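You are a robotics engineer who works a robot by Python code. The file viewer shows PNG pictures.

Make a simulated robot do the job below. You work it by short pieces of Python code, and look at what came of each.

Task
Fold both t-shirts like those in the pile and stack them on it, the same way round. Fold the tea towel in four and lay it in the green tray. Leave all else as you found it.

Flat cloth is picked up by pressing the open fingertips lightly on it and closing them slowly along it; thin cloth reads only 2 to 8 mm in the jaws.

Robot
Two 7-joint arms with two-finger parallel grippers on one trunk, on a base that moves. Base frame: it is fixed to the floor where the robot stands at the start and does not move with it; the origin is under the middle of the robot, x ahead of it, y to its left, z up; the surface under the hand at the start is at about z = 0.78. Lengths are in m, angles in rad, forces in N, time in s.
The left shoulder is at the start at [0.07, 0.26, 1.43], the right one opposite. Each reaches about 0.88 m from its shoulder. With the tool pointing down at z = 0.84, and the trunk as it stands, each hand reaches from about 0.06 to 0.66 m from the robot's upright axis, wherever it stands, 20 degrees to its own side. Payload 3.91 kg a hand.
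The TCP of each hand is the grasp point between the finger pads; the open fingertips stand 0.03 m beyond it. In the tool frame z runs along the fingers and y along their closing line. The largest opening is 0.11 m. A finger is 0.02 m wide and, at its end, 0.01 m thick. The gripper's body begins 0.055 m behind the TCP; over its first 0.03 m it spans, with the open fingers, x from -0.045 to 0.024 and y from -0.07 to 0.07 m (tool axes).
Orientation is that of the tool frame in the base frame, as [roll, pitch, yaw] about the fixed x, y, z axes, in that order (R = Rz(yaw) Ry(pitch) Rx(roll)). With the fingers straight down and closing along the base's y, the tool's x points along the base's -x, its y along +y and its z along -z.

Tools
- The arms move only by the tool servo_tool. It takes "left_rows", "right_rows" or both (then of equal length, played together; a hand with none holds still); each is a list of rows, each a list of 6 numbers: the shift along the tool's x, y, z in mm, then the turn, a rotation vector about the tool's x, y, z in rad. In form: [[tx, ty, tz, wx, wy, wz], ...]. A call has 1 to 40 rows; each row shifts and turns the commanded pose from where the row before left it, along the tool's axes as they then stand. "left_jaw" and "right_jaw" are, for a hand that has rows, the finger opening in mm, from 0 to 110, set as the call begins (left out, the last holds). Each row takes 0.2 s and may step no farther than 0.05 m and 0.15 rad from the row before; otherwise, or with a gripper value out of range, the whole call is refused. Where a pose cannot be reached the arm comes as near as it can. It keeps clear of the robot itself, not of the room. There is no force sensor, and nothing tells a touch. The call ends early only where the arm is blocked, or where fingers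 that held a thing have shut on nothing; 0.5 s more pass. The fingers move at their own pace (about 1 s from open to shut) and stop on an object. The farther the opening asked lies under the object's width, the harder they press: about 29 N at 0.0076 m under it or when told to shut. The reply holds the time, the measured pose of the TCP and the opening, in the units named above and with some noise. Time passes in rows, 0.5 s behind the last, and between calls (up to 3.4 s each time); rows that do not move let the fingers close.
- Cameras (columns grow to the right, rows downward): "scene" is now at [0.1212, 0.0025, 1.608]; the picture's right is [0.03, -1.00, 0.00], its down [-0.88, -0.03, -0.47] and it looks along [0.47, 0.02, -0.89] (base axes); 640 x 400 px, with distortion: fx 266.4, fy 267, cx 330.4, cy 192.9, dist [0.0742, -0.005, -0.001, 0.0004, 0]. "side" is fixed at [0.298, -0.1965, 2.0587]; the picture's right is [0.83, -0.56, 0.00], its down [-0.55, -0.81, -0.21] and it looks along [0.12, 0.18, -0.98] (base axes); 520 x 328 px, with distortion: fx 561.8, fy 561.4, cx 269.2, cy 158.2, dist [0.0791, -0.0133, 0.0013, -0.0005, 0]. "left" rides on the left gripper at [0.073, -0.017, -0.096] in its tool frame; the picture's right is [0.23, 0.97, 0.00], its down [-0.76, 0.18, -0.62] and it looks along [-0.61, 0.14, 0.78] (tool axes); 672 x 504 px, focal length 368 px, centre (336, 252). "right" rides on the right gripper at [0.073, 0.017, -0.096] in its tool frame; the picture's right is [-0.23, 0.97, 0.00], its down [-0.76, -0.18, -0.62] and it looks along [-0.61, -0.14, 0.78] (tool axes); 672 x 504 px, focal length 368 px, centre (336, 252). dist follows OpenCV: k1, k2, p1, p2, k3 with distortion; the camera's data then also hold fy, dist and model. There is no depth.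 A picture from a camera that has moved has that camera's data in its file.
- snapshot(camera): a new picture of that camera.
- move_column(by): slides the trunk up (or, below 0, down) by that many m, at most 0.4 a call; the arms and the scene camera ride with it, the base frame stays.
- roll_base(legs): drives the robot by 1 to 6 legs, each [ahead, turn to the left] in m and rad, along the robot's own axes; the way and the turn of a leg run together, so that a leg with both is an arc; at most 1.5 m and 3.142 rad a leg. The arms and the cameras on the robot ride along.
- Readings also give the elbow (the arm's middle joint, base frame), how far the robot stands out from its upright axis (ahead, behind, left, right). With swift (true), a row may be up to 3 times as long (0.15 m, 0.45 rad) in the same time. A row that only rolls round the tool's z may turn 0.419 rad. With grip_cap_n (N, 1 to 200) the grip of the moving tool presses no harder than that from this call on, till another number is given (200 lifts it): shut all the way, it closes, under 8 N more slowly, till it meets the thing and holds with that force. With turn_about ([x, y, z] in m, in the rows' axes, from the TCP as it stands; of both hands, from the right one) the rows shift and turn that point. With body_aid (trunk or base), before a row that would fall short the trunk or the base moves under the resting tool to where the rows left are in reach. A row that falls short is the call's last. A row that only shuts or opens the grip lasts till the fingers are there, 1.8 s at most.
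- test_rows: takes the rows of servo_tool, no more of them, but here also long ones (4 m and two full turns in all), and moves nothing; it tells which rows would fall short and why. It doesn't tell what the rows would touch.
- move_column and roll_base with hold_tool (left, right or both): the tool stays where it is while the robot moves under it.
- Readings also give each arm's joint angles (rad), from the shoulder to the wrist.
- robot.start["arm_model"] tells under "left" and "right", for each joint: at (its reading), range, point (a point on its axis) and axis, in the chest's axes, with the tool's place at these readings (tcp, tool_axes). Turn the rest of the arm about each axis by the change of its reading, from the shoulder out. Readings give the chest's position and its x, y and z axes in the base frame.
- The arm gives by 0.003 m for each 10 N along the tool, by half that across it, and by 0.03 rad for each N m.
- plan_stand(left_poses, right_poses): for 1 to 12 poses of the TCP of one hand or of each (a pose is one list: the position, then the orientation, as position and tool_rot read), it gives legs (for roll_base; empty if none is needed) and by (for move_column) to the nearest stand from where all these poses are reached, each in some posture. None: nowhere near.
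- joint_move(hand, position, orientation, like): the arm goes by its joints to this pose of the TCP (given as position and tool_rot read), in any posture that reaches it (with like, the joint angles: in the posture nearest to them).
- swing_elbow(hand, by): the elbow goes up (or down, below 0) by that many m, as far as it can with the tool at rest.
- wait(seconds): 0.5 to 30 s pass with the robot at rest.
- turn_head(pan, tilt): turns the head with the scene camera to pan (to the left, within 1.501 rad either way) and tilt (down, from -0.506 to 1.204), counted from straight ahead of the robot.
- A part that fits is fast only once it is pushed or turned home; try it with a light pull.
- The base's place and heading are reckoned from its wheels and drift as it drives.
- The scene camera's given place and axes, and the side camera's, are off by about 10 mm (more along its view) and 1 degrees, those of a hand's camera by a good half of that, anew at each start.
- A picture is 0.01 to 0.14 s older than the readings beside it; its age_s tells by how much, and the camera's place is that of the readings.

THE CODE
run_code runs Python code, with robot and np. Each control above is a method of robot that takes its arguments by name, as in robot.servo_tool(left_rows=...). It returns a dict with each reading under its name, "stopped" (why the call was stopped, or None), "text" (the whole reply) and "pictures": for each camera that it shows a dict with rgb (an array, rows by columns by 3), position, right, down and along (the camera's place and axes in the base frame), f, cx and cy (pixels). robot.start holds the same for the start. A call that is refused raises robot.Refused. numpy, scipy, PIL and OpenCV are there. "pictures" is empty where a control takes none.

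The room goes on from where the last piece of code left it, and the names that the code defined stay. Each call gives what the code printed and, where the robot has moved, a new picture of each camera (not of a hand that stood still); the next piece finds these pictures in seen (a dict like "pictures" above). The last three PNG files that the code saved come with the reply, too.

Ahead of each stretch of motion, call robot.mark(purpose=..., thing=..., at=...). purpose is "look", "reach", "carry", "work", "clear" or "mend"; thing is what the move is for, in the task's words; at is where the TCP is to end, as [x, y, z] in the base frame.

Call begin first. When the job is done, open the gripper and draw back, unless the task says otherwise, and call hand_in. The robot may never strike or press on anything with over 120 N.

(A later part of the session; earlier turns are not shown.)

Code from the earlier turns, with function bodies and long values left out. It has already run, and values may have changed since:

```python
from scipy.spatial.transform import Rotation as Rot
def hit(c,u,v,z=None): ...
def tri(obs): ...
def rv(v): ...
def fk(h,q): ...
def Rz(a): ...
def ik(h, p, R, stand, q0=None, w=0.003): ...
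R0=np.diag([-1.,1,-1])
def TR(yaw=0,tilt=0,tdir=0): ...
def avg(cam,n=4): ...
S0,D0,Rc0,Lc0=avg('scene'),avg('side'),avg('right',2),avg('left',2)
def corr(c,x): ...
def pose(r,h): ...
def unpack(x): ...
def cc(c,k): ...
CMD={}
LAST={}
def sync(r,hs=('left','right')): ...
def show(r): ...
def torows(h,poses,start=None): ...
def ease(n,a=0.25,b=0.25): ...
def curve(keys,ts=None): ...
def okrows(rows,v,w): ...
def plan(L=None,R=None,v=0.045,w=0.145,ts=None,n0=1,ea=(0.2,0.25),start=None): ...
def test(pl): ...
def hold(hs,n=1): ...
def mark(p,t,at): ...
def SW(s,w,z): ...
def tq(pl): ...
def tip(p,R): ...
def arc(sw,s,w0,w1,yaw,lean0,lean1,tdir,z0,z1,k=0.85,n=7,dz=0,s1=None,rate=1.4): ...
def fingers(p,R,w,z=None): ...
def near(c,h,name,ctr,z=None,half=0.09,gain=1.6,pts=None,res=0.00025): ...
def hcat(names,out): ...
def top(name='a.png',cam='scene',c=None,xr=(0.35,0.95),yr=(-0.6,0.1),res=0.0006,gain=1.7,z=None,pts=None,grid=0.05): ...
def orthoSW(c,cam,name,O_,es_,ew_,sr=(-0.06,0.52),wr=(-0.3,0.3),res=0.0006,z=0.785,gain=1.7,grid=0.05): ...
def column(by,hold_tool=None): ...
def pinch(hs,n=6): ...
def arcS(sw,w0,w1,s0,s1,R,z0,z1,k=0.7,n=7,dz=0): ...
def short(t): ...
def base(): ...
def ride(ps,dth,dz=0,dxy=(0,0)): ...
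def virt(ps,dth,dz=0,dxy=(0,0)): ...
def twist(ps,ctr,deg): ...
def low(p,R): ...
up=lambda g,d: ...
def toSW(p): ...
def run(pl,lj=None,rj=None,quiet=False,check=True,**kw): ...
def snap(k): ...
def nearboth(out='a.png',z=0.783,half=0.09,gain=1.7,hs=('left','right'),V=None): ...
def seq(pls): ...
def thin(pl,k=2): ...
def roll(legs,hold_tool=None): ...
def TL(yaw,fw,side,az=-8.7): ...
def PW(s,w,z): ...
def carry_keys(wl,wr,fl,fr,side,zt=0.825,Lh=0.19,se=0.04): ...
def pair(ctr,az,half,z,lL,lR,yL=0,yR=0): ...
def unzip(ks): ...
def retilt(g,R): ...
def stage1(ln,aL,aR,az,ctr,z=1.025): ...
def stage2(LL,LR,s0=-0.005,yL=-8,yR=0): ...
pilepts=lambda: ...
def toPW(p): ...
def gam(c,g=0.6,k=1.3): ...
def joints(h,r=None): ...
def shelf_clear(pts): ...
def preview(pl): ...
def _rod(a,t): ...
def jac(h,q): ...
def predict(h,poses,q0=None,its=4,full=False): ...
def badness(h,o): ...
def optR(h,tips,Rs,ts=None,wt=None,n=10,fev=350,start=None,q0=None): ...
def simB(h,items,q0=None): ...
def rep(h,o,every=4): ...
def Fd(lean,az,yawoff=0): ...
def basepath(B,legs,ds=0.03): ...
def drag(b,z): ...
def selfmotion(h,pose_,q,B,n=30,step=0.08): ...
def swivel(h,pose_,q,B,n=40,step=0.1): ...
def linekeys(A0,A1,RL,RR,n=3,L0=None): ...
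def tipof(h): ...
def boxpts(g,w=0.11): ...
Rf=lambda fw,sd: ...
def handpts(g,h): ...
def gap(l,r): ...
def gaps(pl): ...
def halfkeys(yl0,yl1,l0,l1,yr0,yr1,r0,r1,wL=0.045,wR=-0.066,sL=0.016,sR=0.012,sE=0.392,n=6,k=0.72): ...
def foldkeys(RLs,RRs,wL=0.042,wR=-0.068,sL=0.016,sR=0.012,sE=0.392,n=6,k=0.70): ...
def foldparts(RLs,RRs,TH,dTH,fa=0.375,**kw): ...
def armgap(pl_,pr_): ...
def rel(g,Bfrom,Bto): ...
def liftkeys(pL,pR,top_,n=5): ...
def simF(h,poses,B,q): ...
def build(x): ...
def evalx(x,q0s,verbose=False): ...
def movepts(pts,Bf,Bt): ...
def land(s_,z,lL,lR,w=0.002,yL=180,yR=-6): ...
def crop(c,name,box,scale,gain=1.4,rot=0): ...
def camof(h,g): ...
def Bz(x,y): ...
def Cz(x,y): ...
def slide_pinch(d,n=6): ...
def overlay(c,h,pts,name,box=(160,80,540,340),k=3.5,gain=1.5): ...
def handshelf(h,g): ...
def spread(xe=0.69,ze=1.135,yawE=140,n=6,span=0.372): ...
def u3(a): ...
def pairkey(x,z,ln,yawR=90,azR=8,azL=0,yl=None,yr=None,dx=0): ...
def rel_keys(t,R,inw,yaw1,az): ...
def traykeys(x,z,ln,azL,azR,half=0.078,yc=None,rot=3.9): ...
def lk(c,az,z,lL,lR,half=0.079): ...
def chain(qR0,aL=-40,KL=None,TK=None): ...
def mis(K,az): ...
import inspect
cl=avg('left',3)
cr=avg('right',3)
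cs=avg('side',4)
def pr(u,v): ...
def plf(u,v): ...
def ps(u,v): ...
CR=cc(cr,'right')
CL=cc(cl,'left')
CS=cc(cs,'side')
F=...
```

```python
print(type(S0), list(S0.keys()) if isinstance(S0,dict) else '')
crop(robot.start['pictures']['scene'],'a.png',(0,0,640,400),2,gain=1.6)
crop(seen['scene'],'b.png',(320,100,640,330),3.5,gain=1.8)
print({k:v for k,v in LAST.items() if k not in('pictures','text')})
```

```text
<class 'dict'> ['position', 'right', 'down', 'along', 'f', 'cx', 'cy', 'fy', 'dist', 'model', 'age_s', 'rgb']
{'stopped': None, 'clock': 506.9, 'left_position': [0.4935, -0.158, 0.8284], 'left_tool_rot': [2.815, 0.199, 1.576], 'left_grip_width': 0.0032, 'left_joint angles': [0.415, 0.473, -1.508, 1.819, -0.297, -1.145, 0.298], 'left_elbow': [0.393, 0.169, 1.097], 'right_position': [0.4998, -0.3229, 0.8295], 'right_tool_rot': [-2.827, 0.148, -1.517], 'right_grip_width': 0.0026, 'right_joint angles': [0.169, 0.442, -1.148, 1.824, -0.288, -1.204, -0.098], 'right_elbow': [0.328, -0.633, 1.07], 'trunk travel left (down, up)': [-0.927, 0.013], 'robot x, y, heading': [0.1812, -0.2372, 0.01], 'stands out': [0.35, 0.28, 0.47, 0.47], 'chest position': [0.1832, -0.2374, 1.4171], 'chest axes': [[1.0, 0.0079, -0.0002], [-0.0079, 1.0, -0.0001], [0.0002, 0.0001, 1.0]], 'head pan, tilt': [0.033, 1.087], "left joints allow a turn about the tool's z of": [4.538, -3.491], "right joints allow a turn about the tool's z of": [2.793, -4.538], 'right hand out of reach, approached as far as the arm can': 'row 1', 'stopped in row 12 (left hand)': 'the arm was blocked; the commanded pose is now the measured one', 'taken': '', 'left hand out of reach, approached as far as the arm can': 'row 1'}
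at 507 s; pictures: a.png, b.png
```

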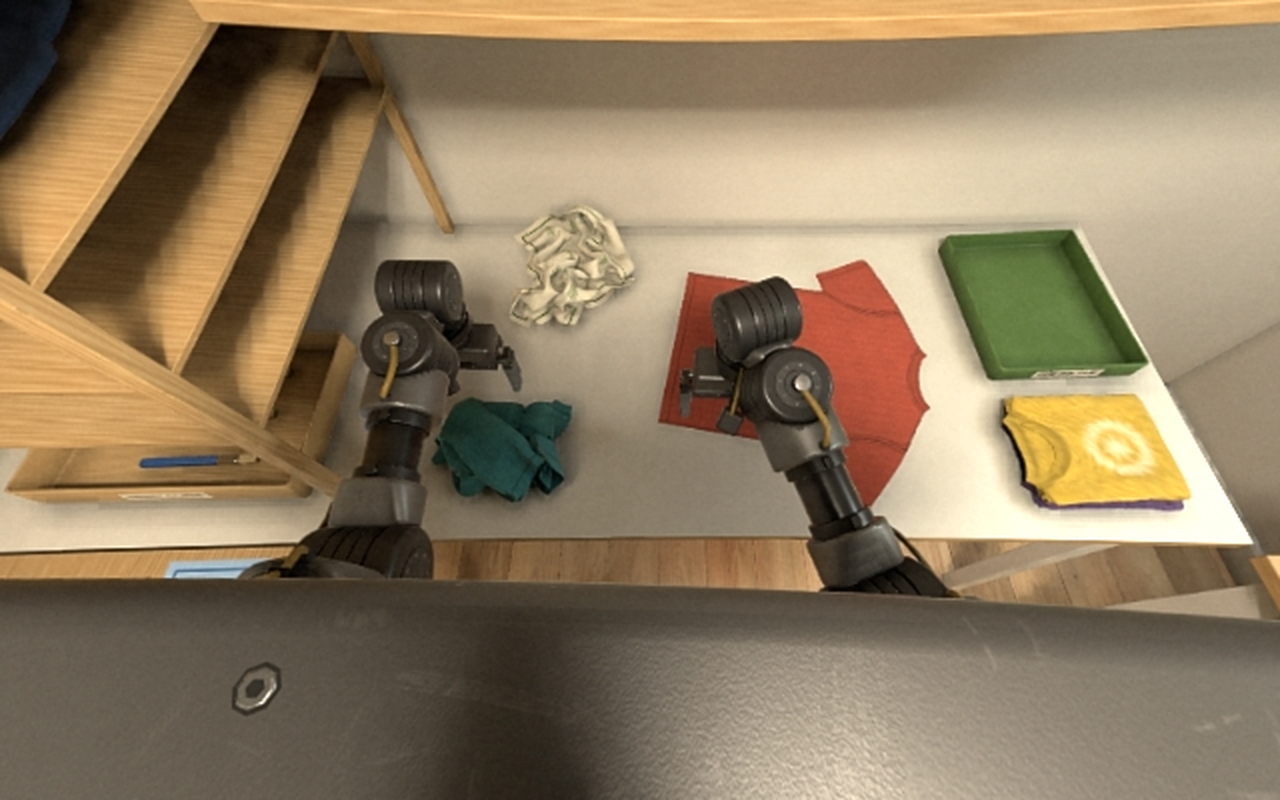

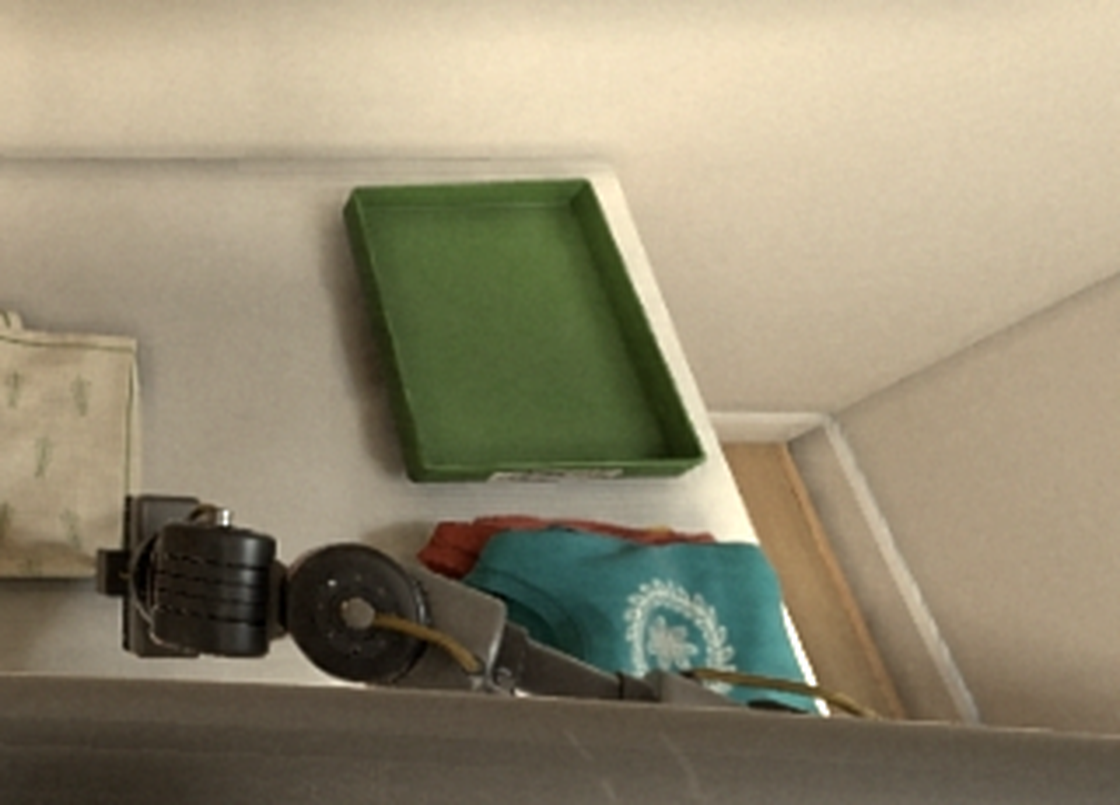

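```python
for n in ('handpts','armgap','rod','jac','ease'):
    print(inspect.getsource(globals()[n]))
def RE(az,al,be,flip):
    """held edge along azimuth az (from right hand to left hand); al: fingers point to the edge's right side; be: fingers point along az"""
    return Rz(np.radians(az))@rv(np.array([-np.radians(al),0,0]))@rv(np.array([0,-np.radians(be),0]))@Rz(np.radians(flip))@R0
print(np.round(RE(0,30,0,0)[:,2],2),np.round(RE(0,0,30,0)[:,2],2))
TC=np.array([0.755,-0.68]); TA=4.0
def ek(c,az,z,aL,bL,aR,bR,half=0.09,fL=-180,fR=0):
    e=u3(az); c=np.r_[c,z]
    return tip(c+half*e,RE(az,aL,bL,fL)),tip(c-half*e,RE(az,aR,bR,fR))
def tk(v,z,*a,**k): return ek(TC+v*u3(TA+90)[:2],TA,z,*a,**k)
def trayclear(P):
    d=P[:,:2]-TC; u=d@u3(TA)[:2]; v=d@u3(TA+90)[:2]
    a=np.abs(u)-0.145; b=np.abs(v)-0.115
    dd=np.where((a<0)&(b<0),-np.maximum(a,b),np.hypot(np.maximum(a,0),np.maximum(b,0)))
    t=np.hypot(dd,np.maximum(0,P[:,2]-0.83)).min()
    p=np.linalg.norm(np.maximum(0,np.maximum(np.array([0.33,-0.82,0.7])-P,P-np.array([0.56,-0.55,0.885]))),axis=1).min()
    return t,p,0.93-P[:,0].max()
for B in [(0.22,-0.40,-0.6,1.417),(0.22,-0.40,-0.6,1.30),(0.232,-0.27,-0.64,1.30),(0.22,-0.45,-0.45,1.35)]:
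  print('stand',B)
  for fL,fR in ((-180,0),(0,0)):
    Ks=[tk(0.09,1.18,72,25,66,40,fL=fL,fR=fR),tk(-0.095,0.96,45,22,30,22,fL=fL,fR=fR),tk(0.075,0.815,18,20,10,12,fL=fL,fR=fR)]
    for k in Ks:
        s=''
        for h,g in zip(('left','right'),k):
            q0=np.array(LAST[h+'_joint angles']); q0[2]*=0.4
            if h=='left' and fL==0: q0[6]-=1.5
            q,e,pts=ik(h,*g,B,q0)
            s+=f" | {h[0]} e{e:.3f} q{np.round(q,1)} c{shelf_clear(pts)[0]:.2f} hs{handshelf(h,g):.2f} t{np.round(trayclear(handpts(g,h)),2)}"
        print(fL,'gap',round(gap(*k),3),s)
```

```text
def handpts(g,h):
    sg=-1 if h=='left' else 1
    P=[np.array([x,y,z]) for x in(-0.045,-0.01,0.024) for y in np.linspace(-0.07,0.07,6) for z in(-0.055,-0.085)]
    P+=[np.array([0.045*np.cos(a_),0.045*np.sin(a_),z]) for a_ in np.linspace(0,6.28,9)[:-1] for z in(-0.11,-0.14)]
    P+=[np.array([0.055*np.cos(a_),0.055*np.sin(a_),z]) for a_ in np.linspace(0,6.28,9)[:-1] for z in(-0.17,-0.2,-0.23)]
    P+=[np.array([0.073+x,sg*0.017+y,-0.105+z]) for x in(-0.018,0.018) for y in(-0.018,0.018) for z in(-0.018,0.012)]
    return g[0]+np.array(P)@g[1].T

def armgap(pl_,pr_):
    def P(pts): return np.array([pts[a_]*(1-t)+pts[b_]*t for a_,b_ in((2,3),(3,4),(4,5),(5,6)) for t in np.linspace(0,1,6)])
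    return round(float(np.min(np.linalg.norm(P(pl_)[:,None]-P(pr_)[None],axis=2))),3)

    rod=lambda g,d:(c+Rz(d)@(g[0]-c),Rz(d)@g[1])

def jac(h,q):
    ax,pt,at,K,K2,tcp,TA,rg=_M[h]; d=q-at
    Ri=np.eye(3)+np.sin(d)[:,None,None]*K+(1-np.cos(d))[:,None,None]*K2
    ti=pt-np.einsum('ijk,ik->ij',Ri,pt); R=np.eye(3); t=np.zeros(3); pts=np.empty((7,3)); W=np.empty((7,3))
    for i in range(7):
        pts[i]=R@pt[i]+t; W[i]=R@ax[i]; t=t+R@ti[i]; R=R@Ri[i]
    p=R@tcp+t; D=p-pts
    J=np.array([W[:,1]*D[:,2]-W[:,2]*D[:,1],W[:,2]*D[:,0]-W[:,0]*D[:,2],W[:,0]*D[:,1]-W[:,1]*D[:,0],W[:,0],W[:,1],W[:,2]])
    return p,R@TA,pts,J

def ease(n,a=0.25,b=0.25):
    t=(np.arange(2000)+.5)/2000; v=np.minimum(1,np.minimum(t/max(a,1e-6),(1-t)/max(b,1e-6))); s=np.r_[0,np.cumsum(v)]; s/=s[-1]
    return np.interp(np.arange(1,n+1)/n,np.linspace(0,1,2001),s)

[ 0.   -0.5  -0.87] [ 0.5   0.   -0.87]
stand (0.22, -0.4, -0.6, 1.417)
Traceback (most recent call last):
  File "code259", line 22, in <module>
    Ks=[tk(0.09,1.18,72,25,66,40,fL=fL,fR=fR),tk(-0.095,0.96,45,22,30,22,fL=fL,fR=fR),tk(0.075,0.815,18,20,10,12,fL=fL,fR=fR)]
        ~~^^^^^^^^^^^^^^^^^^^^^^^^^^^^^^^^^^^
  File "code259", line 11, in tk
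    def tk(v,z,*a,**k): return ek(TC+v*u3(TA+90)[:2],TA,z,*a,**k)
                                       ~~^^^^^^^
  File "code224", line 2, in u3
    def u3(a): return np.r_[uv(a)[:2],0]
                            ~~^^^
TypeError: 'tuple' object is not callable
at 507 s; pictures: none, as the robot has not moved
```

```python
def u3(a): return np.array([np.cos(np.radians(a)),np.sin(np.radians(a)),0.0])
for B in [(0.22,-0.40,-0.6,1.417),(0.22,-0.40,-0.6,1.30),(0.232,-0.27,-0.64,1.30),(0.22,-0.45,-0.45,1.35)]:
  print('stand',B)
  for fL,fR in ((-180,0),(0,0)):
    Ks=[tk(0.09,1.18,72,25,66,40,fL=fL,fR=fR),tk(-0.095,0.96,45,22,30,22,fL=fL,fR=fR),tk(0.075,0.815,18,20,10,12,fL=fL,fR=fR)]
    for k in Ks:
        s=''
        for h,g in zip(('left','right'),k):
            q0=np.array(LAST[h+'_joint angles']); q0[2]*=0.4
            if h=='left': q0[6]+= -1.2 if fL==0 else 1.2
            q,e,pts=ik(h,*g,B,q0)
            s+=f" | {h[0]} e{e:.3f} q{np.round(q,1)} c{shelf_clear(pts)[0]:.2f} hs{handshelf(h,g):.2f} t{np.round(trayclear(handpts(g,h)),2)}"
        print(fL,'gap',round(gap(*k),3),s)
```

```text
stand (0.22, -0.4, -0.6, 1.417)
-180 gap 0.091  | l e0.000 q[ 0.5  0.8 -0.8  2.1 -0.2 -0.7 -0.6] c-0.03 hs0.00 t[0.31 0.32 0.07] | r e0.048 q[ 1.2 -0.1 -1.8  1.9 -0.  -2.   0.6] c0.08 hs0.02 t[0.31 0.25 0.3 ]
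-180 gap 0.066  | l e0.000 q[ 1.1  0.3 -1.7  1.1 -0.2 -0.5 -0.3] c-0.05 hs0.14 t[0.16 0.22 0.05] | r e0.000 q[ 0.6  0.2 -1.1  1.6 -0.1 -1.5  0.3] c0.13 hs0.11 t[0.16 0.11 0.25]
-180 gap 0.044  | l e0.000 q[ 1.   0.3 -1.7  1.1 -0.6 -0.6 -0.4] c-0.04 hs0.24 t[0.04 0.18 0.05] | r e0.000 q[ 0.4 -0.2 -0.9  1.1  0.  -1.3  0.2] c0.23 hs0.23 t[0.06 0.02 0.24]
0 gap 0.053  | l e0.000 q[ 0.3  0.4 -0.1  2.1 -0.8 -0.7  2.3] c0.01 hs0.00 t[0.31 0.33 0.09] | r e0.048 q[ 1.2 -0.1 -1.8  1.9 -0.  -2.   0.6] c0.08 hs0.02 t[0.31 0.25 0.3 ]
0 gap 0.032  | l e0.000 q[ 0.5 -0.4  0.2  1.2  0.  -0.8  0.7] c0.10 hs0.14 t[0.15 0.2  0.07] | r e0.000 q[ 0.6  0.2 -1.1  1.6 -0.1 -1.5  0.3] c0.13 hs0.11 t[0.16 0.11 0.25]
0 gap 0.023  | l e0.000 q[ 0.4 -0.3  0.1  1.1  0.4 -0.9  0.2] c0.10 hs0.24 t[0.05 0.14 0.07] | r e0.000 q[ 0.4 -0.2 -0.9  1.1  0.  -1.3  0.2] c0.23 hs0.23 t[0.06 0.02 0.24]
stand (0.22, -0.4, -0.6, 1.3)
-180 gap 0.091  | l e0.000 q[ 0.9  0.9 -0.7  2.2 -0.8 -0.8 -0.1] c-0.01 hs0.00 t[0.31 0.32 0.07] | r e0.070 q[ 1.3 -0.  -1.5  2.1 -0.  -2.   0.3] c0.08 hs0.02 t[0.31 0.25 0.3 ]
-180 gap 0.066  | l e0.000 q[ 1.2  0.3 -1.4  1.4 -0.6 -0.7 -0.2] c0.02 hs0.14 t[0.16 0.22 0.05] | r e0.000 q[ 0.6  0.1 -0.8  1.8 -0.3 -1.8  0.2] c0.13 hs0.11 t[0.16 0.11 0.25]
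-180 gap 0.044  | l e0.000 q[ 1.   0.5 -1.4  1.4 -1.  -0.8 -0.2] c0.04 hs0.24 t[0.04 0.18 0.05] | r e0.000 q[ 0.4 -0.2 -0.9  1.4 -0.1 -1.7  0.3] c0.23 hs0.23 t[0.06 0.02 0.24]
0 gap 0.053  | l e0.000 q[ 0.7 -0.4  0.2  2.2  1.  -1.8 -0.1] c0.01 hs0.00 t[0.31 0.33 0.09] | r e0.070 q[ 1.3 -0.  -1.5  2.1 -0.  -2.   0.3] c0.08 hs0.02 t[0.31 0.25 0.3 ]
0 gap 0.032  | l e0.000 q[ 0.5 -0.4  0.   1.4  0.2 -1.2  0.7] c0.12 hs0.14 t[0.15 0.2  0.07] | r e0.000 q[ 0.6  0.1 -0.8  1.8 -0.3 -1.8  0.2] c0.13 hs0.11 t[0.16 0.11 0.25]
0 gap 0.023  | l e0.000 q[ 0.4 -0.2 -0.2  1.5  0.7 -1.3  0.2] c0.13 hs0.24 t[0.05 0.14 0.07] | r e0.000 q[ 0.4 -0.2 -0.9  1.4 -0.1 -1.7  0.3] c0.23 hs0.23 t[0.06 0.02 0.24]
stand (0.232, -0.27, -0.64, 1.3)
-180 gap 0.091  | l e0.000 q[ 1.1  0.6 -1.   2.  -0.6 -0.9 -0.1] c-0.01 hs0.00 t[0.31 0.32 0.07] | r e0.031 q[ 1.2  0.2 -1.4  2.2 -0.  -2.   0.2] c0.08 hs0.02 t[0.31 0.25 0.3 ]
-180 gap 0.066  | l e0.000 q[ 1.3  0.  -1.6  0.8 -0.5 -0.5 -0.2] c0.01 hs0.14 t[0.16 0.22 0.05] | r e0.000 q[ 0.6  0.1 -0.5  1.7 -0.3 -1.7 -0.1] c0.13 hs0.11 t[0.16 0.11 0.25]
-180 gap 0.044  | l e0.000 q[ 1.1  0.2 -1.5  1.  -0.9 -0.7 -0.3] c0.03 hs0.24 t[0.04 0.18 0.05] | r e0.000 q[ 0.4 -0.1 -0.6  1.5 -0.2 -1.6  0. ] c0.23 hs0.23 t[0.06 0.02 0.24]
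0 gap 0.053  | l e0.001 q[ 1.6  0.7 -1.7  2.  -0.3 -0.9 -3. ] c-0.05 hs0.00 t[0.31 0.33 0.09] | r e0.031 q[ 1.2  0.2 -1.4  2.2 -0.  -2.   0.2] c0.08 hs0.02 t[0.31 0.25 0.3 ]
0 gap 0.032  | l e0.000 q[ 0.8 -0.4 -0.1  0.9  0.2 -0.9  1. ] c0.09 hs0.14 t[0.15 0.2  0.07] | r e0.000 q[ 0.6  0.1 -0.5  1.7 -0.3 -1.7 -0.1] c0.13 hs0.11 t[0.16 0.11 0.25]
0 gap 0.023  | l e0.000 q[ 0.6 -0.3 -0.2  1.1  0.7 -1.1  0.3] c0.10 hs0.24 t[0.05 0.14 0.07] | r e0.000 q[ 0.4 -0.1 -0.6  1.5 -0.2 -1.6  0. ] c0.23 hs0.23 t[0.06 0.02 0.24]
stand (0.22, -0.45, -0.45, 1.35)
-180 gap 0.091  | l e0.000 q[ 0.8  0.8 -0.7  2.1 -0.6 -0.7 -0.4] c0.00 hs0.00 t[0.31 0.32 0.07] | r e0.093 q[ 1.2  0.  -1.6  2.1 -0.  -2.   0.5] c0.08 hs0.02 t[0.31 0.25 0.3 ]
-180 gap 0.066  | l e0.000 q[ 1.2  0.2 -1.6  1.3 -0.4 -0.6 -0.3] c-0.01 hs0.14 t[0.16 0.22 0.05] | r e0.000 q[ 0.5  0.2 -0.9  1.9 -0.3 -1.8  0.4] c0.13 hs0.11 t[0.16 0.11 0.25]
-180 gap 0.044  | l e0.000 q[ 1.   0.4 -1.6  1.3 -0.7 -0.7 -0.4] c0.01 hs0.24 t[0.04 0.18 0.05] | r e0.000 q[ 0.4 -0.1 -0.9  1.4 -0.  -1.6  0.4] c0.23 hs0.23 t[0.06 0.02 0.24]
0 gap 0.053  | l e0.000 q[ 0.6 -0.4  0.2  2.1  1.4 -1.9 -0.5] c-0.01 hs0.00 t[0.31 0.33 0.09] | r e0.093 q[ 1.2  0.  -1.6  2.1 -0.  -2.   0.5] c0.08 hs0.02 t[0.31 0.25 0.3 ]
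0 gap 0.032  | l e0.000 q[ 0.5 -0.4 -0.   1.3 -0.1 -1.   0.8] c0.13 hs0.14 t[0.15 0.2  0.07] | r e0.000 q[ 0.5  0.2 -0.9  1.9 -0.3 -1.8  0.4] c0.13 hs0.11 t[0.16 0.11 0.25]
0 gap 0.023  | l e0.000 q[ 0.3 -0.3 -0.   1.3  0.5 -1.2  0.1] c0.14 hs0.24 t[0.05 0.14 0.07] | r e0.000 q[ 0.4 -0.1 -0.9  1.4 -0.  -1.6  0.4] c0.23 hs0.23 t[0.06 0.02 0.24]
at 507 s; pictures: none, as the robot has not moved
```

```python
B=(*base(),LAST['chest position'][2]); print(B)
L0,R0_=CMD['left'],CMD['right']
def mkapp(bL,bR,aL,aR,azL=0,azR=0):
    gL=tip((0.695,-0.318,0.835),RE(azL,aL,bL,-180)); gR=tip((0.52,-0.318,0.835),RE(azR,aR,bR,0))
    L=[(L0[0]+[-0.012,0,0.004],L0[1]),(L0[0]+[-0.012,0,0.05],L0[1]),tip((0.60,-0.2,0.875),RE(45,15,18,-180)),gL]
    R=[(R0_[0]+[-0.012,0,0.004],R0_[1]),(R0_[0]+[-0.012,0,0.05],R0_[1]),tip((0.49,-0.34,0.86),RE(45,8,14,0)),gR]
    return plan(L=L,R=R,ts=[0,0.18,0.36,0.68,1])
print(np.round(Rot.from_matrix(RE(92,20,0,-180)@L0[1].T).magnitude(),2),np.round(Rot.from_matrix(RE(92,20,0,0)@R0_[1].T).magnitude(),2))
pl=mkapp(18,14,6,3)
print(len(pl['left']),gaps(pl))
for h in pl: rep(h,predict(h,pl[h]),3)
print(tq(pl))
```

```text
(np.float64(0.1812), np.float64(-0.2372), np.float64(0.01), 1.4171)
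0.2 0.16
24 [0.092 0.092 0.092 0.092 0.092 0.092 0.092 0.092 0.092 0.089 0.084 0.081 0.081 0.075 0.065 0.063 0.06  0.056 0.052 0.047 0.045 0.045 0.045 0.045]
   l 0 [ 0.42  0.48 -1.53  1.82 -0.27 -1.14  0.29] elb [0.39 0.17 1.1 ] wr [ 0.43 -0.12  1.  ] clr [0.21 0.18 0.17] e 0.0
   l 3 [ 0.42  0.48 -1.55  1.84 -0.24 -1.15  0.28] elb [0.39 0.17 1.1 ] wr [ 0.42 -0.12  1.01] clr [0.22 0.18 0.17] e 0.0
   l 6 [ 0.4   0.49 -1.5   1.9  -0.3  -1.2   0.3 ] elb [0.39 0.18 1.1 ] wr [ 0.42 -0.12  1.02] clr [0.22 0.17 0.19] e 0.0
   l 9 [ 0.23  0.41 -1.1   1.99 -0.83 -1.37  0.34] elb [0.34 0.15 1.07] wr [ 0.42 -0.13  1.06] clr [0.22 0.2  0.23] e 0.0
   l 12 [ 0.16  0.13 -0.73  1.83 -1.24 -1.58 -0.07] elb [0.34 0.05 1.05] wr [ 0.48 -0.17  1.08] clr [0.19 0.29 0.21] e 0.0
   l 15 [ 0.43  0.07 -0.93  1.58 -1.31 -1.51 -0.22] elb [0.43 0.03 1.08] wr [ 0.53 -0.22  1.08] clr [0.15 0.32 0.24] e 0.0
   l 18 [ 0.73  0.03 -1.3   1.31 -1.02 -1.12 -0.56] elb [0.51 0.01 1.14] wr [ 0.59 -0.26  1.06] clr [0.13 0.32 0.23] e 0.0
   l 21 [ 0.83 -0.1  -1.44  1.03 -0.87 -0.89 -0.85] elb [ 0.53 -0.04  1.17] wr [ 0.62 -0.29  1.05] clr [0.1  0.32 0.21] e 0.0
   l 23 [ 0.84 -0.13 -1.46  0.97 -0.85 -0.84 -0.91] elb [ 0.53 -0.05  1.17] wr [ 0.63 -0.3   1.04] clr [0.09 0.32 0.21] e 0.0
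   r 0 [ 0.17  0.45 -1.17  1.82 -0.27 -1.2  -0.1 ] elb [ 0.33 -0.63  1.07] wr [ 0.44 -0.35  1.01] clr [0.28 0.71 0.17] e 0.0
   r 3 [ 0.18  0.46 -1.2   1.84 -0.23 -1.2  -0.11] elb [ 0.33 -0.64  1.07] wr [ 0.43 -0.35  1.01] clr [0.28 0.71 0.17] e 0.0
   r 6 [ 0.15  0.46 -1.15  1.9  -0.29 -1.26 -0.09] elb [ 0.32 -0.64  1.07] wr [ 0.43 -0.35  1.03] clr [0.28 0.71 0.19] e 0.0
   r 9 [ 0.01  0.39 -0.9   2.01 -0.45 -1.39 -0.05] elb [ 0.28 -0.62  1.06] wr [ 0.43 -0.35  1.06] clr [0.26 0.71 0.22] e 0.001
   r 12 [-0.06  0.37 -0.84  2.05 -0.29 -1.46  0.14] elb [ 0.26 -0.61  1.06] wr [ 0.43 -0.36  1.07] clr [0.25 0.71 0.22] e 0.0
   r 15 [-0.04  0.37 -0.9   2.05 -0.13 -1.52  0.43] elb [ 0.26 -0.61  1.06] wr [ 0.43 -0.35  1.07] clr [0.25 0.71 0.22] e 0.0
   r 18 [ 0.07  0.35 -1.04  1.96  0.01 -1.57  0.79] elb [ 0.3  -0.6   1.05] wr [ 0.45 -0.33  1.06] clr [0.25 0.69 0.21] e 0.0
   r 21 [ 0.11  0.3  -1.07  1.87  0.09 -1.59  0.96] elb [ 0.31 -0.58  1.05] wr [ 0.46 -0.31  1.05] clr [0.25 0.67 0.2 ] e 0.0
   r 23 [ 0.12  0.29 -1.08  1.85  0.11 -1.59  0.98] elb [ 0.32 -0.58  1.05] wr [ 0.47 -0.31  1.05] clr [0.25 0.66 0.2 ] e 0.0
every row is in reach
at 507 s; pictures: scene, side
```

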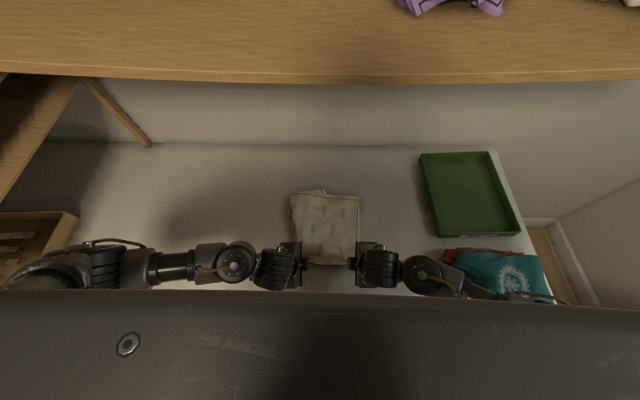

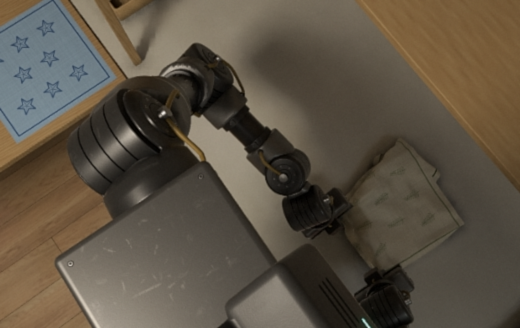

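```python
def mkapp(bL,bR,aL,aR,azL=0,azR=0):
    gL=tip((0.695,-0.318,0.83),RE(azL,aL,bL,-180)); gR=tip((0.52,-0.318,0.83),RE(azR,aR,bR,0))
    L=[(L0[0]+[-0.012,0,0.004],L0[1]),(L0[0]+[-0.010,0,0.04],TR(-88,26,-40)),tip((0.61,-0.22,0.865),TR(-135,28,-42)),gL]
    R=[(R0_[0]+[-0.012,0,0.004],R0_[1]),(R0_[0]+[-0.010,0,0.04],TR(92,24,35)),tip((0.505,-0.325,0.845),TR(50,25,40)),gR]
    return plan(L=L,R=R,ts=[0,0.18,0.36,0.68,1])
for a in [(18,20,8,-12,0,10),(18,22,8,-8,0,20)]:
    pl=mkapp(*a)
    print(len(pl['left']),gaps(pl))
    fin={'left':tip((0.695,-0.318,0.781),RE(a[4],-2,a[0],-180)),'right':tip((0.52,-0.318,0.781),RE(a[5],-2,a[1],0))}
    for h in pl:
        ps_=pl[h]+curve([pl[h][-1],fin[h]])(np.linspace(0.2,1,5))
        rep(h,predict(h,ps_),4)
    print('gap',gap(fin['left'],fin['right']))
```

```text
23 [0.092 0.092 0.092 0.092 0.092 0.093 0.096 0.099 0.101 0.1   0.097 0.096 0.098 0.098 0.095 0.089 0.084 0.08  0.079 0.076 0.076 0.075 0.074]
   l 0 [ 0.42  0.48 -1.53  1.82 -0.27 -1.14  0.29] elb [0.39 0.17 1.1 ] wr [ 0.43 -0.12  1.  ] clr [0.21 0.18 0.17] e 0.0
   l 4 [ 0.42  0.49 -1.56  1.85 -0.23 -1.16  0.28] elb [0.39 0.17 1.1 ] wr [ 0.42 -0.12  1.01] clr [0.22 0.18 0.17] e 0.0
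   l 8 [ 0.45  0.55 -1.55  1.98 -0.24 -1.13  0.27] elb [0.4  0.2  1.11] wr [ 0.42 -0.1   1.04] clr [0.21 0.15 0.21] e 0.0
   l 12 [ 0.68  0.43 -1.53  1.84 -0.62 -1.    0.08] elb [0.48 0.15 1.14] wr [ 0.5  -0.13  1.06] clr [0.14 0.2  0.22] e 0.0
   l 16 [ 0.89  0.17 -1.62  1.48 -0.81 -0.81 -0.24] elb [0.54 0.06 1.18] wr [ 0.58 -0.2   1.06] clr [0.08 0.3  0.22] e 0.0
   l 20 [ 0.98 -0.11 -1.76  1.05 -0.82 -0.65 -0.57] elb [ 0.56 -0.05  1.2 ] wr [ 0.62 -0.28  1.04] clr [0.06 0.32 0.21] e 0.0
   l 24 [ 0.95 -0.23 -1.81  0.82 -0.82 -0.6  -0.67] elb [ 0.54 -0.09  1.2 ] wr [ 0.63 -0.3   1.02] clr [0.07 0.32 0.18] e 0.001
   l 27 [ 0.82 -0.35 -1.6   0.49 -0.71 -0.72 -1.06] elb [ 0.5  -0.13  1.18] wr [ 0.63 -0.33  0.99] clr [0.11 0.32 0.16] e 0.001
   r 0 [ 0.17  0.45 -1.17  1.82 -0.27 -1.2  -0.1 ] elb [ 0.33 -0.63  1.07] wr [ 0.44 -0.35  1.01] clr [0.28 0.71 0.17] e 0.0
   r 4 [ 0.18  0.46 -1.21  1.85 -0.22 -1.21 -0.11] elb [ 0.33 -0.64  1.07] wr [ 0.43 -0.35  1.01] clr [0.28 0.71 0.17] e 0.0
   r 8 [ 0.14  0.5  -1.14  1.98 -0.27 -1.21 -0.07] elb [ 0.32 -0.65  1.08] wr [ 0.43 -0.37  1.04] clr [0.27 0.72 0.21] e 0.0
   r 12 [-0.05  0.43 -0.83  1.99 -0.38 -1.18  0.27] elb [ 0.26 -0.64  1.06] wr [ 0.43 -0.38  1.04] clr [0.27 0.74 0.21] e 0.0
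   r 16 [-0.17  0.3  -0.61  1.97 -0.4  -1.2   0.56] elb [ 0.22 -0.59  1.05] wr [ 0.44 -0.38  1.04] clr [0.27 0.74 0.2 ] e 0.0
   r 20 [-0.22  0.19 -0.51  1.92 -0.32 -1.22  0.7 ] elb [ 0.2  -0.55  1.05] wr [ 0.45 -0.37  1.03] clr [0.27 0.73 0.19] e 0.0
   r 24 [-0.13  0.26 -0.74  1.85 -0.03 -1.2   0.68] elb [ 0.23 -0.58  1.05] wr [ 0.45 -0.36  1.02] clr [0.28 0.72 0.18] e 0.0
   r 27 [-0.    0.3  -1.02  1.72  0.26 -1.2   0.64] elb [ 0.27 -0.59  1.05] wr [ 0.45 -0.34  0.99] clr [0.31 0.69 0.15] e 0.0
gap 0.06221720077534203
23 [0.092 0.092 0.092 0.092 0.092 0.093 0.096 0.099 0.101 0.1   0.097 0.096 0.098 0.098 0.094 0.087 0.081 0.076 0.072 0.069 0.066 0.065 0.065]
   l 0 [ 0.42  0.48 -1.53  1.82 -0.27 -1.14  0.29] elb [0.39 0.17 1.1 ] wr [ 0.43 -0.12  1.  ] clr [0.21 0.18 0.17] e 0.0
   l 4 [ 0.42  0.49 -1.56  1.85 -0.23 -1.16  0.28] elb [0.39 0.17 1.1 ] wr [ 0.42 -0.12  1.01] clr [0.22 0.18 0.17] e 0.0
   l 8 [ 0.45  0.55 -1.55  1.98 -0.24 -1.13  0.27] elb [0.4  0.2  1.11] wr [ 0.42 -0.1   1.04] clr [0.21 0.15 0.21] e 0.0
   l 12 [ 0.68  0.43 -1.53  1.84 -0.62 -1.    0.08] elb [0.48 0.15 1.14] wr [ 0.5  -0.13  1.06] clr [0.14 0.2  0.22] e 0.0
   l 16 [ 0.89  0.17 -1.62  1.48 -0.81 -0.81 -0.24] elb [0.54 0.06 1.18] wr [ 0.58 -0.2   1.06] clr [0.08 0.3  0.22] e 0.0
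   l 20 [ 0.98 -0.11 -1.76  1.05 -0.82 -0.65 -0.57] elb [ 0.56 -0.05  1.2 ] wr [ 0.62 -0.28  1.04] clr [0.06 0.32 0.21] e 0.0
   l 24 [ 0.95 -0.23 -1.81  0.82 -0.82 -0.6  -0.67] elb [ 0.54 -0.09  1.2 ] wr [ 0.63 -0.3   1.02] clr [0.07 0.32 0.18] e 0.001
   l 27 [ 0.82 -0.35 -1.6   0.49 -0.71 -0.72 -1.06] elb [ 0.5  -0.13  1.18] wr [ 0.63 -0.33  0.99] clr [0.11 0.32 0.16] e 0.001
   r 0 [ 0.17  0.45 -1.17  1.82 -0.27 -1.2  -0.1 ] elb [ 0.33 -0.63  1.07] wr [ 0.44 -0.35  1.01] clr [0.28 0.71 0.17] e 0.0
   r 4 [ 0.18  0.46 -1.21  1.85 -0.22 -1.21 -0.11] elb [ 0.33 -0.64  1.07] wr [ 0.43 -0.35  1.01] clr [0.28 0.71 0.17] e 0.0
   r 8 [ 0.14  0.5  -1.14  1.98 -0.27 -1.21 -0.07] elb [ 0.32 -0.65  1.08] wr [ 0.43 -0.37  1.04] clr [0.27 0.72 0.21] e 0.0
   r 12 [-0.05  0.43 -0.83  1.99 -0.38 -1.18  0.27] elb [ 0.26 -0.64  1.06] wr [ 0.43 -0.38  1.04] clr [0.27 0.74 0.21] e 0.0
   r 16 [-0.15  0.32 -0.64  1.97 -0.4  -1.2   0.52] elb [ 0.23 -0.6   1.05] wr [ 0.44 -0.38  1.04] clr [0.27 0.74 0.2 ] e 0.0
   r 20 [-0.18  0.24 -0.58  1.92 -0.33 -1.21  0.62] elb [ 0.22 -0.57  1.05] wr [ 0.45 -0.37  1.03] clr [0.27 0.73 0.19] e 0.0
   r 24 [-0.12  0.29 -0.74  1.85 -0.11 -1.17  0.59] elb [ 0.23 -0.59  1.05] wr [ 0.45 -0.36  1.01] clr [0.29 0.72 0.18] e 0.0
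   r 27 [-0.05  0.31 -0.92  1.74  0.12 -1.12  0.53] elb [ 0.26 -0.59  1.05] wr [ 0.44 -0.35  0.98] clr [0.31 0.71 0.15] e 0.0
gap 0.06279673309761569
at 507 s; pictures: none, as the robot has not moved
```

```python
B0=(0.1812,-0.2372,0.01,1.4171)
relL=[(L0[0]+[-0.012,0,0.004],L0[1]),(L0[0]+[-0.008,0,0.05],TR(-92,27,-38))]
relR=[(R0_[0]+[-0.012,0,0.004],R0_[1]),(R0_[0]+[-0.008,0.01,0.05],TR(86,25,35))]
p1=plan(L=relL,R=relR,ts=[0,0.45,1],n0=7)
for th in (-0.25,-0.35,-0.45):
    B1=(B0[0],B0[1],th,B0[3]); print('heading',th)
    st={h:rel(p1[h][-1],B0,B1) for h in p1}
    gL=tip((0.695,-0.318,0.83),RE(0,10,14,-180)); gR=tip((0.52,-0.318,0.83),RE(5,-12,20,0))
    p2=plan(L=[gL],R=[gR],start=st)
    fin={'left':tip((0.695,-0.318,0.781),RE(0,-2,12,-180)),'right':tip((0.52,-0.318,0.781),RE(5,-2,20,0))}
    e=np.degrees(th)
    c1=np.array(B1[:2])+0.46*u3(e+4)[:2]
    K=[ek((0.607,-0.30),8,0.88,8,12,2,22),ek((0.615,-0.29),e+48,1.03,42,6,30,28),ek(c1,e+66,1.19,70,0,62,34)]
    p3=plan(L=[k[0] for k in K],R=[k[1] for k in K],start=fin)
    print(len(p2['left']),len(p3['left']),gaps(p2).min(),gaps(p3).min(),[round(min(handshelf(h,g) for g in p3[h]),3) for h in p3])
    for h in p1:
        q=predict(h,p1[h])[-1][0]
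        o=simF(h,p2[h]+curve([p2[h][-1],fin[h]])(np.linspace(0.2,1,5)),B1,q); rep(h,o,7)
        o=simF(h,p3[h],B1,o[-1][0]); rep(h,o,5)
```

```text
heading -0.25
12 15 0.066 0.089 [np.float64(0.015), np.float64(0.09)]
   l 0 [ 0.49  0.54 -1.57  1.99 -0.27 -1.15  0.26] elb [0.51 0.12 1.12] wr [ 0.45 -0.17  1.05] clr [0.12 0.23 0.21] e 0.002
   l 7 [ 0.84  0.3  -1.56  1.52 -0.88 -0.82 -0.13] elb [0.6  0.01 1.17] wr [ 0.59 -0.25  1.04] clr [0.05 0.34 0.21] e 0.0
   l 14 [ 0.95  0.05 -1.69  1.04 -0.94 -0.64 -0.49] elb [ 0.61 -0.09  1.19] wr [ 0.65 -0.31  1.02] clr [0.04 0.34 0.18] e 0.001
   l 16 [ 0.93 -0.05 -1.71  0.83 -0.96 -0.59 -0.54] elb [ 0.59 -0.12  1.19] wr [ 0.65 -0.33  1.  ] clr [0.05 0.34 0.16] e 0.002
   l 0 [ 0.94 -0.02 -1.7   0.89 -0.97 -0.61 -0.51] elb [ 0.6  -0.11  1.19] wr [ 0.65 -0.32  1.  ] clr [0.04 0.34 0.17] e 0.001
   l 5 [ 0.97  0.47 -1.43  1.81 -1.09 -0.81  0.02] elb [0.63 0.07 1.22] wr [ 0.63 -0.2   1.14] clr [0.   0.29 0.31] e 0.0
   l 10 [ 0.73  0.77 -1.19  2.33 -0.47 -1.11 -0.16] elb [0.57 0.19 1.21] wr [ 0.56 -0.12  1.22] clr [0.02 0.17 0.37] e 0.001
   l 14 [ 0.24  0.47 -0.63  2.48 -0.07 -1.22 -0.96] elb [0.46 0.12 1.09] wr [ 0.53 -0.12  1.27] clr [0.04 0.23 0.25] e 0.002
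   r 0 [ 0.12  0.48 -1.1   2.   -0.25 -1.23 -0.02] elb [ 0.2  -0.66  1.07] wr [ 0.39 -0.42  1.05] clr [0.3  0.77 0.21] e 0.001
   r 7 [-0.09  0.14 -0.71  1.83 -0.24 -1.27  0.35] elb [ 0.17 -0.53  1.04] wr [ 0.43 -0.38  1.04] clr [0.27 0.73 0.19] e 0.0
   r 14 [-0.    0.12 -0.91  1.66  0.11 -1.21  0.5 ] elb [ 0.2  -0.53  1.04] wr [ 0.45 -0.35  1.01] clr [0.29 0.7  0.17] e 0.0
   r 16 [ 0.07  0.13 -1.06  1.57  0.24 -1.2   0.51] elb [ 0.22 -0.53  1.04] wr [ 0.45 -0.33  0.99] clr [0.31 0.69 0.15] e 0.0
   r 0 [ 0.08  0.14 -1.08  1.6   0.26 -1.23  0.51] elb [ 0.22 -0.54  1.04] wr [ 0.44 -0.33  1.  ] clr [0.3  0.69 0.16] e 0.001
   r 5 [ 0.66  0.23 -1.73  2.08  0.35 -1.8   0.73] elb [ 0.39 -0.61  1.12] wr [ 0.42 -0.31  1.15] clr [0.2  0.66 0.28] e 0.0
   r 10 [ 0.09 -0.1  -0.6   2.45 -1.36 -1.97  0.48] elb [ 0.26 -0.47  1.05] wr [ 0.38 -0.35  1.24] clr [0.18 0.7  0.21] e 0.0
   r 14 [ 1.4   0.21 -2.1   2.45 -0.   -1.97  0.73] elb [ 0.53 -0.64  1.34] wr [ 0.4  -0.37  1.26] clr [0.04 0.73 0.42] e 0.033
heading -0.35
11 15 0.071 0.089 [np.float64(0.015), np.float64(0.105)]
   l 0 [ 0.49  0.54 -1.56  1.99 -0.29 -1.15  0.27] elb [0.54 0.09 1.12] wr [ 0.45 -0.2   1.05] clr [0.1  0.27 0.21] e 0.002
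   l 7 [ 0.86  0.36 -1.57  1.53 -0.89 -0.8  -0.16] elb [ 0.63 -0.01  1.18] wr [ 0.61 -0.26  1.04] clr [0.03 0.36 0.21] e 0.0
   l 14 [ 0.92  0.14 -1.67  1.09 -0.98 -0.67 -0.42] elb [ 0.63 -0.1   1.19] wr [ 0.65 -0.32  1.01] clr [0.03 0.36 0.17] e 0.001
   l 15 [ 0.92  0.09 -1.68  0.99 -0.99 -0.65 -0.44] elb [ 0.62 -0.11  1.18] wr [ 0.65 -0.33  1.  ] clr [0.03 0.36 0.16] e 0.001
   l 0 [ 0.92  0.11 -1.66  1.04 -1.   -0.66 -0.41] elb [ 0.62 -0.11  1.19] wr [ 0.65 -0.32  1.  ] clr [0.03 0.36 0.17] e 0.001
   l 5 [ 0.95  0.59 -1.42  1.89 -1.08 -0.81  0.04] elb [0.65 0.07 1.23] wr [ 0.63 -0.2   1.14] clr [-0.01  0.29  0.31] e 0.0
   l 10 [ 0.69  0.87 -1.16  2.37 -0.39 -1.04 -0.22] elb [0.6  0.18 1.22] wr [ 0.57 -0.13  1.23] clr [0.01 0.18 0.38] e 0.001
   l 14 [ 0.25  0.47 -0.65  2.48 -0.05 -1.22 -0.97] elb [0.49 0.1  1.09] wr [ 0.54 -0.16  1.27] clr [0.03 0.26 0.25] e 0.0
   r 0 [ 0.12  0.47 -1.09  1.99 -0.26 -1.23 -0.01] elb [ 0.16 -0.66  1.07] wr [ 0.37 -0.43  1.05] clr [0.31 0.79 0.21] e 0.001
   r 7 [-0.07  0.07 -0.71  1.77 -0.24 -1.27  0.34] elb [ 0.15 -0.51  1.04] wr [ 0.43 -0.38  1.04] clr [0.27 0.74 0.19] e 0.0
   r 14 [ 0.06  0.07 -1.01  1.56  0.13 -1.2   0.47] elb [ 0.19 -0.52  1.04] wr [ 0.45 -0.34  1.  ] clr [0.3  0.7  0.16] e 0.0
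   r 15 [ 0.09  0.07 -1.08  1.51  0.19 -1.19  0.48] elb [ 0.2  -0.52  1.04] wr [ 0.45 -0.33  0.99] clr [0.31 0.69 0.15] e 0.0
   r 0 [ 0.1   0.08 -1.1   1.54  0.2  -1.21  0.48] elb [ 0.21 -0.52  1.04] wr [ 0.44 -0.33  1.  ] clr [0.3  0.69 0.16] e 0.001
   r 5 [ 0.62  0.14 -1.69  2.01  0.3  -1.8   0.69] elb [ 0.35 -0.6   1.11] wr [ 0.42 -0.3   1.15] clr [0.2  0.65 0.27] e 0.0
   r 10 [ 0.93  0.23 -1.69  2.32 -0.2  -1.97  0.66] elb [ 0.42 -0.66  1.19] wr [ 0.39 -0.35  1.23] clr [0.17 0.71 0.35] e 0.032
   r 14 [ 1.41  0.22 -2.1   2.47 -0.01 -1.97  0.73] elb [ 0.48 -0.68  1.34] wr [ 0.38 -0.4   1.26] clr [0.09 0.75 0.43] e 0.029
heading -0.45
10 15 0.075 0.089 [np.float64(0.015), np.float64(0.119)]
   l 0 [ 0.49  0.55 -1.56  1.99 -0.29 -1.15  0.27] elb [0.57 0.05 1.12] wr [ 0.46 -0.22  1.05] clr [0.08 0.3  0.21] e 0.0
   l 7 [ 0.87  0.44 -1.58  1.55 -0.89 -0.8  -0.2 ] elb [ 0.66 -0.03  1.19] wr [ 0.62 -0.28  1.04] clr [0.01 0.38 0.21] e 0.0
   l 14 [ 0.9   0.22 -1.64  1.13 -1.01 -0.69 -0.35] elb [ 0.64 -0.11  1.18] wr [ 0.65 -0.33  1.  ] clr [0.02 0.38 0.16] e 0.001
   l 0 [ 0.9   0.24 -1.63  1.17 -1.03 -0.7  -0.32] elb [ 0.65 -0.1   1.18] wr [ 0.65 -0.32  1.  ] clr [0.01 0.38 0.17] e 0.0
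   l 5 [ 0.91  0.71 -1.4   1.96 -1.04 -0.81  0.04] elb [0.68 0.06 1.23] wr [ 0.64 -0.2   1.14] clr [-0.03  0.3   0.31] e 0.0
   l 10 [ 0.66  0.97 -1.16  2.4  -0.31 -0.97 -0.28] elb [0.63 0.17 1.24] wr [ 0.59 -0.14  1.23] clr [-0.01  0.19  0.39] e 0.001
   l 14 [ 0.25  0.48 -0.67  2.48  0.01 -1.22 -1.  ] elb [0.53 0.06 1.09] wr [ 0.54 -0.19  1.27] clr [0.03 0.29 0.25] e 0.0
   r 0 [ 0.11  0.47 -1.09  1.99 -0.27 -1.24 -0.01] elb [ 0.12 -0.65  1.07] wr [ 0.35 -0.45  1.05] clr [0.32 0.8  0.21] e 0.001
   r 7 [-0.05 -0.02 -0.73  1.68 -0.23 -1.27  0.34] elb [ 0.15 -0.48  1.04] wr [ 0.44 -0.38  1.04] clr [0.27 0.73 0.19] e 0.0
   r 14 [ 0.11  0.01 -1.1   1.45  0.14 -1.17  0.44] elb [ 0.19 -0.5   1.04] wr [ 0.45 -0.33  0.99] clr [0.31 0.69 0.15] e 0.0
   r 0 [ 0.12  0.02 -1.11  1.48  0.15 -1.2   0.44] elb [ 0.19 -0.5   1.04] wr [ 0.44 -0.33  1.  ] clr [0.3  0.69 0.16] e 0.0
   r 5 [ 0.6   0.05 -1.67  1.94  0.27 -1.8   0.65] elb [ 0.33 -0.58  1.1 ] wr [ 0.42 -0.29  1.15] clr [0.2  0.64 0.26] e 0.0
   r 10 [ 1.05  0.15 -1.85  2.25 -0.   -1.95  0.64] elb [ 0.41 -0.66  1.22] wr [ 0.4  -0.35  1.23] clr [0.17 0.71 0.38] e 0.048
   r 14 [ 1.41  0.22 -2.1   2.47 -0.01 -1.97  0.73] elb [ 0.44 -0.71  1.34] wr [ 0.36 -0.42  1.26] clr [0.14 0.77 0.43] e 0.028
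at 507 s; pictures: none, as the robot has not moved
```

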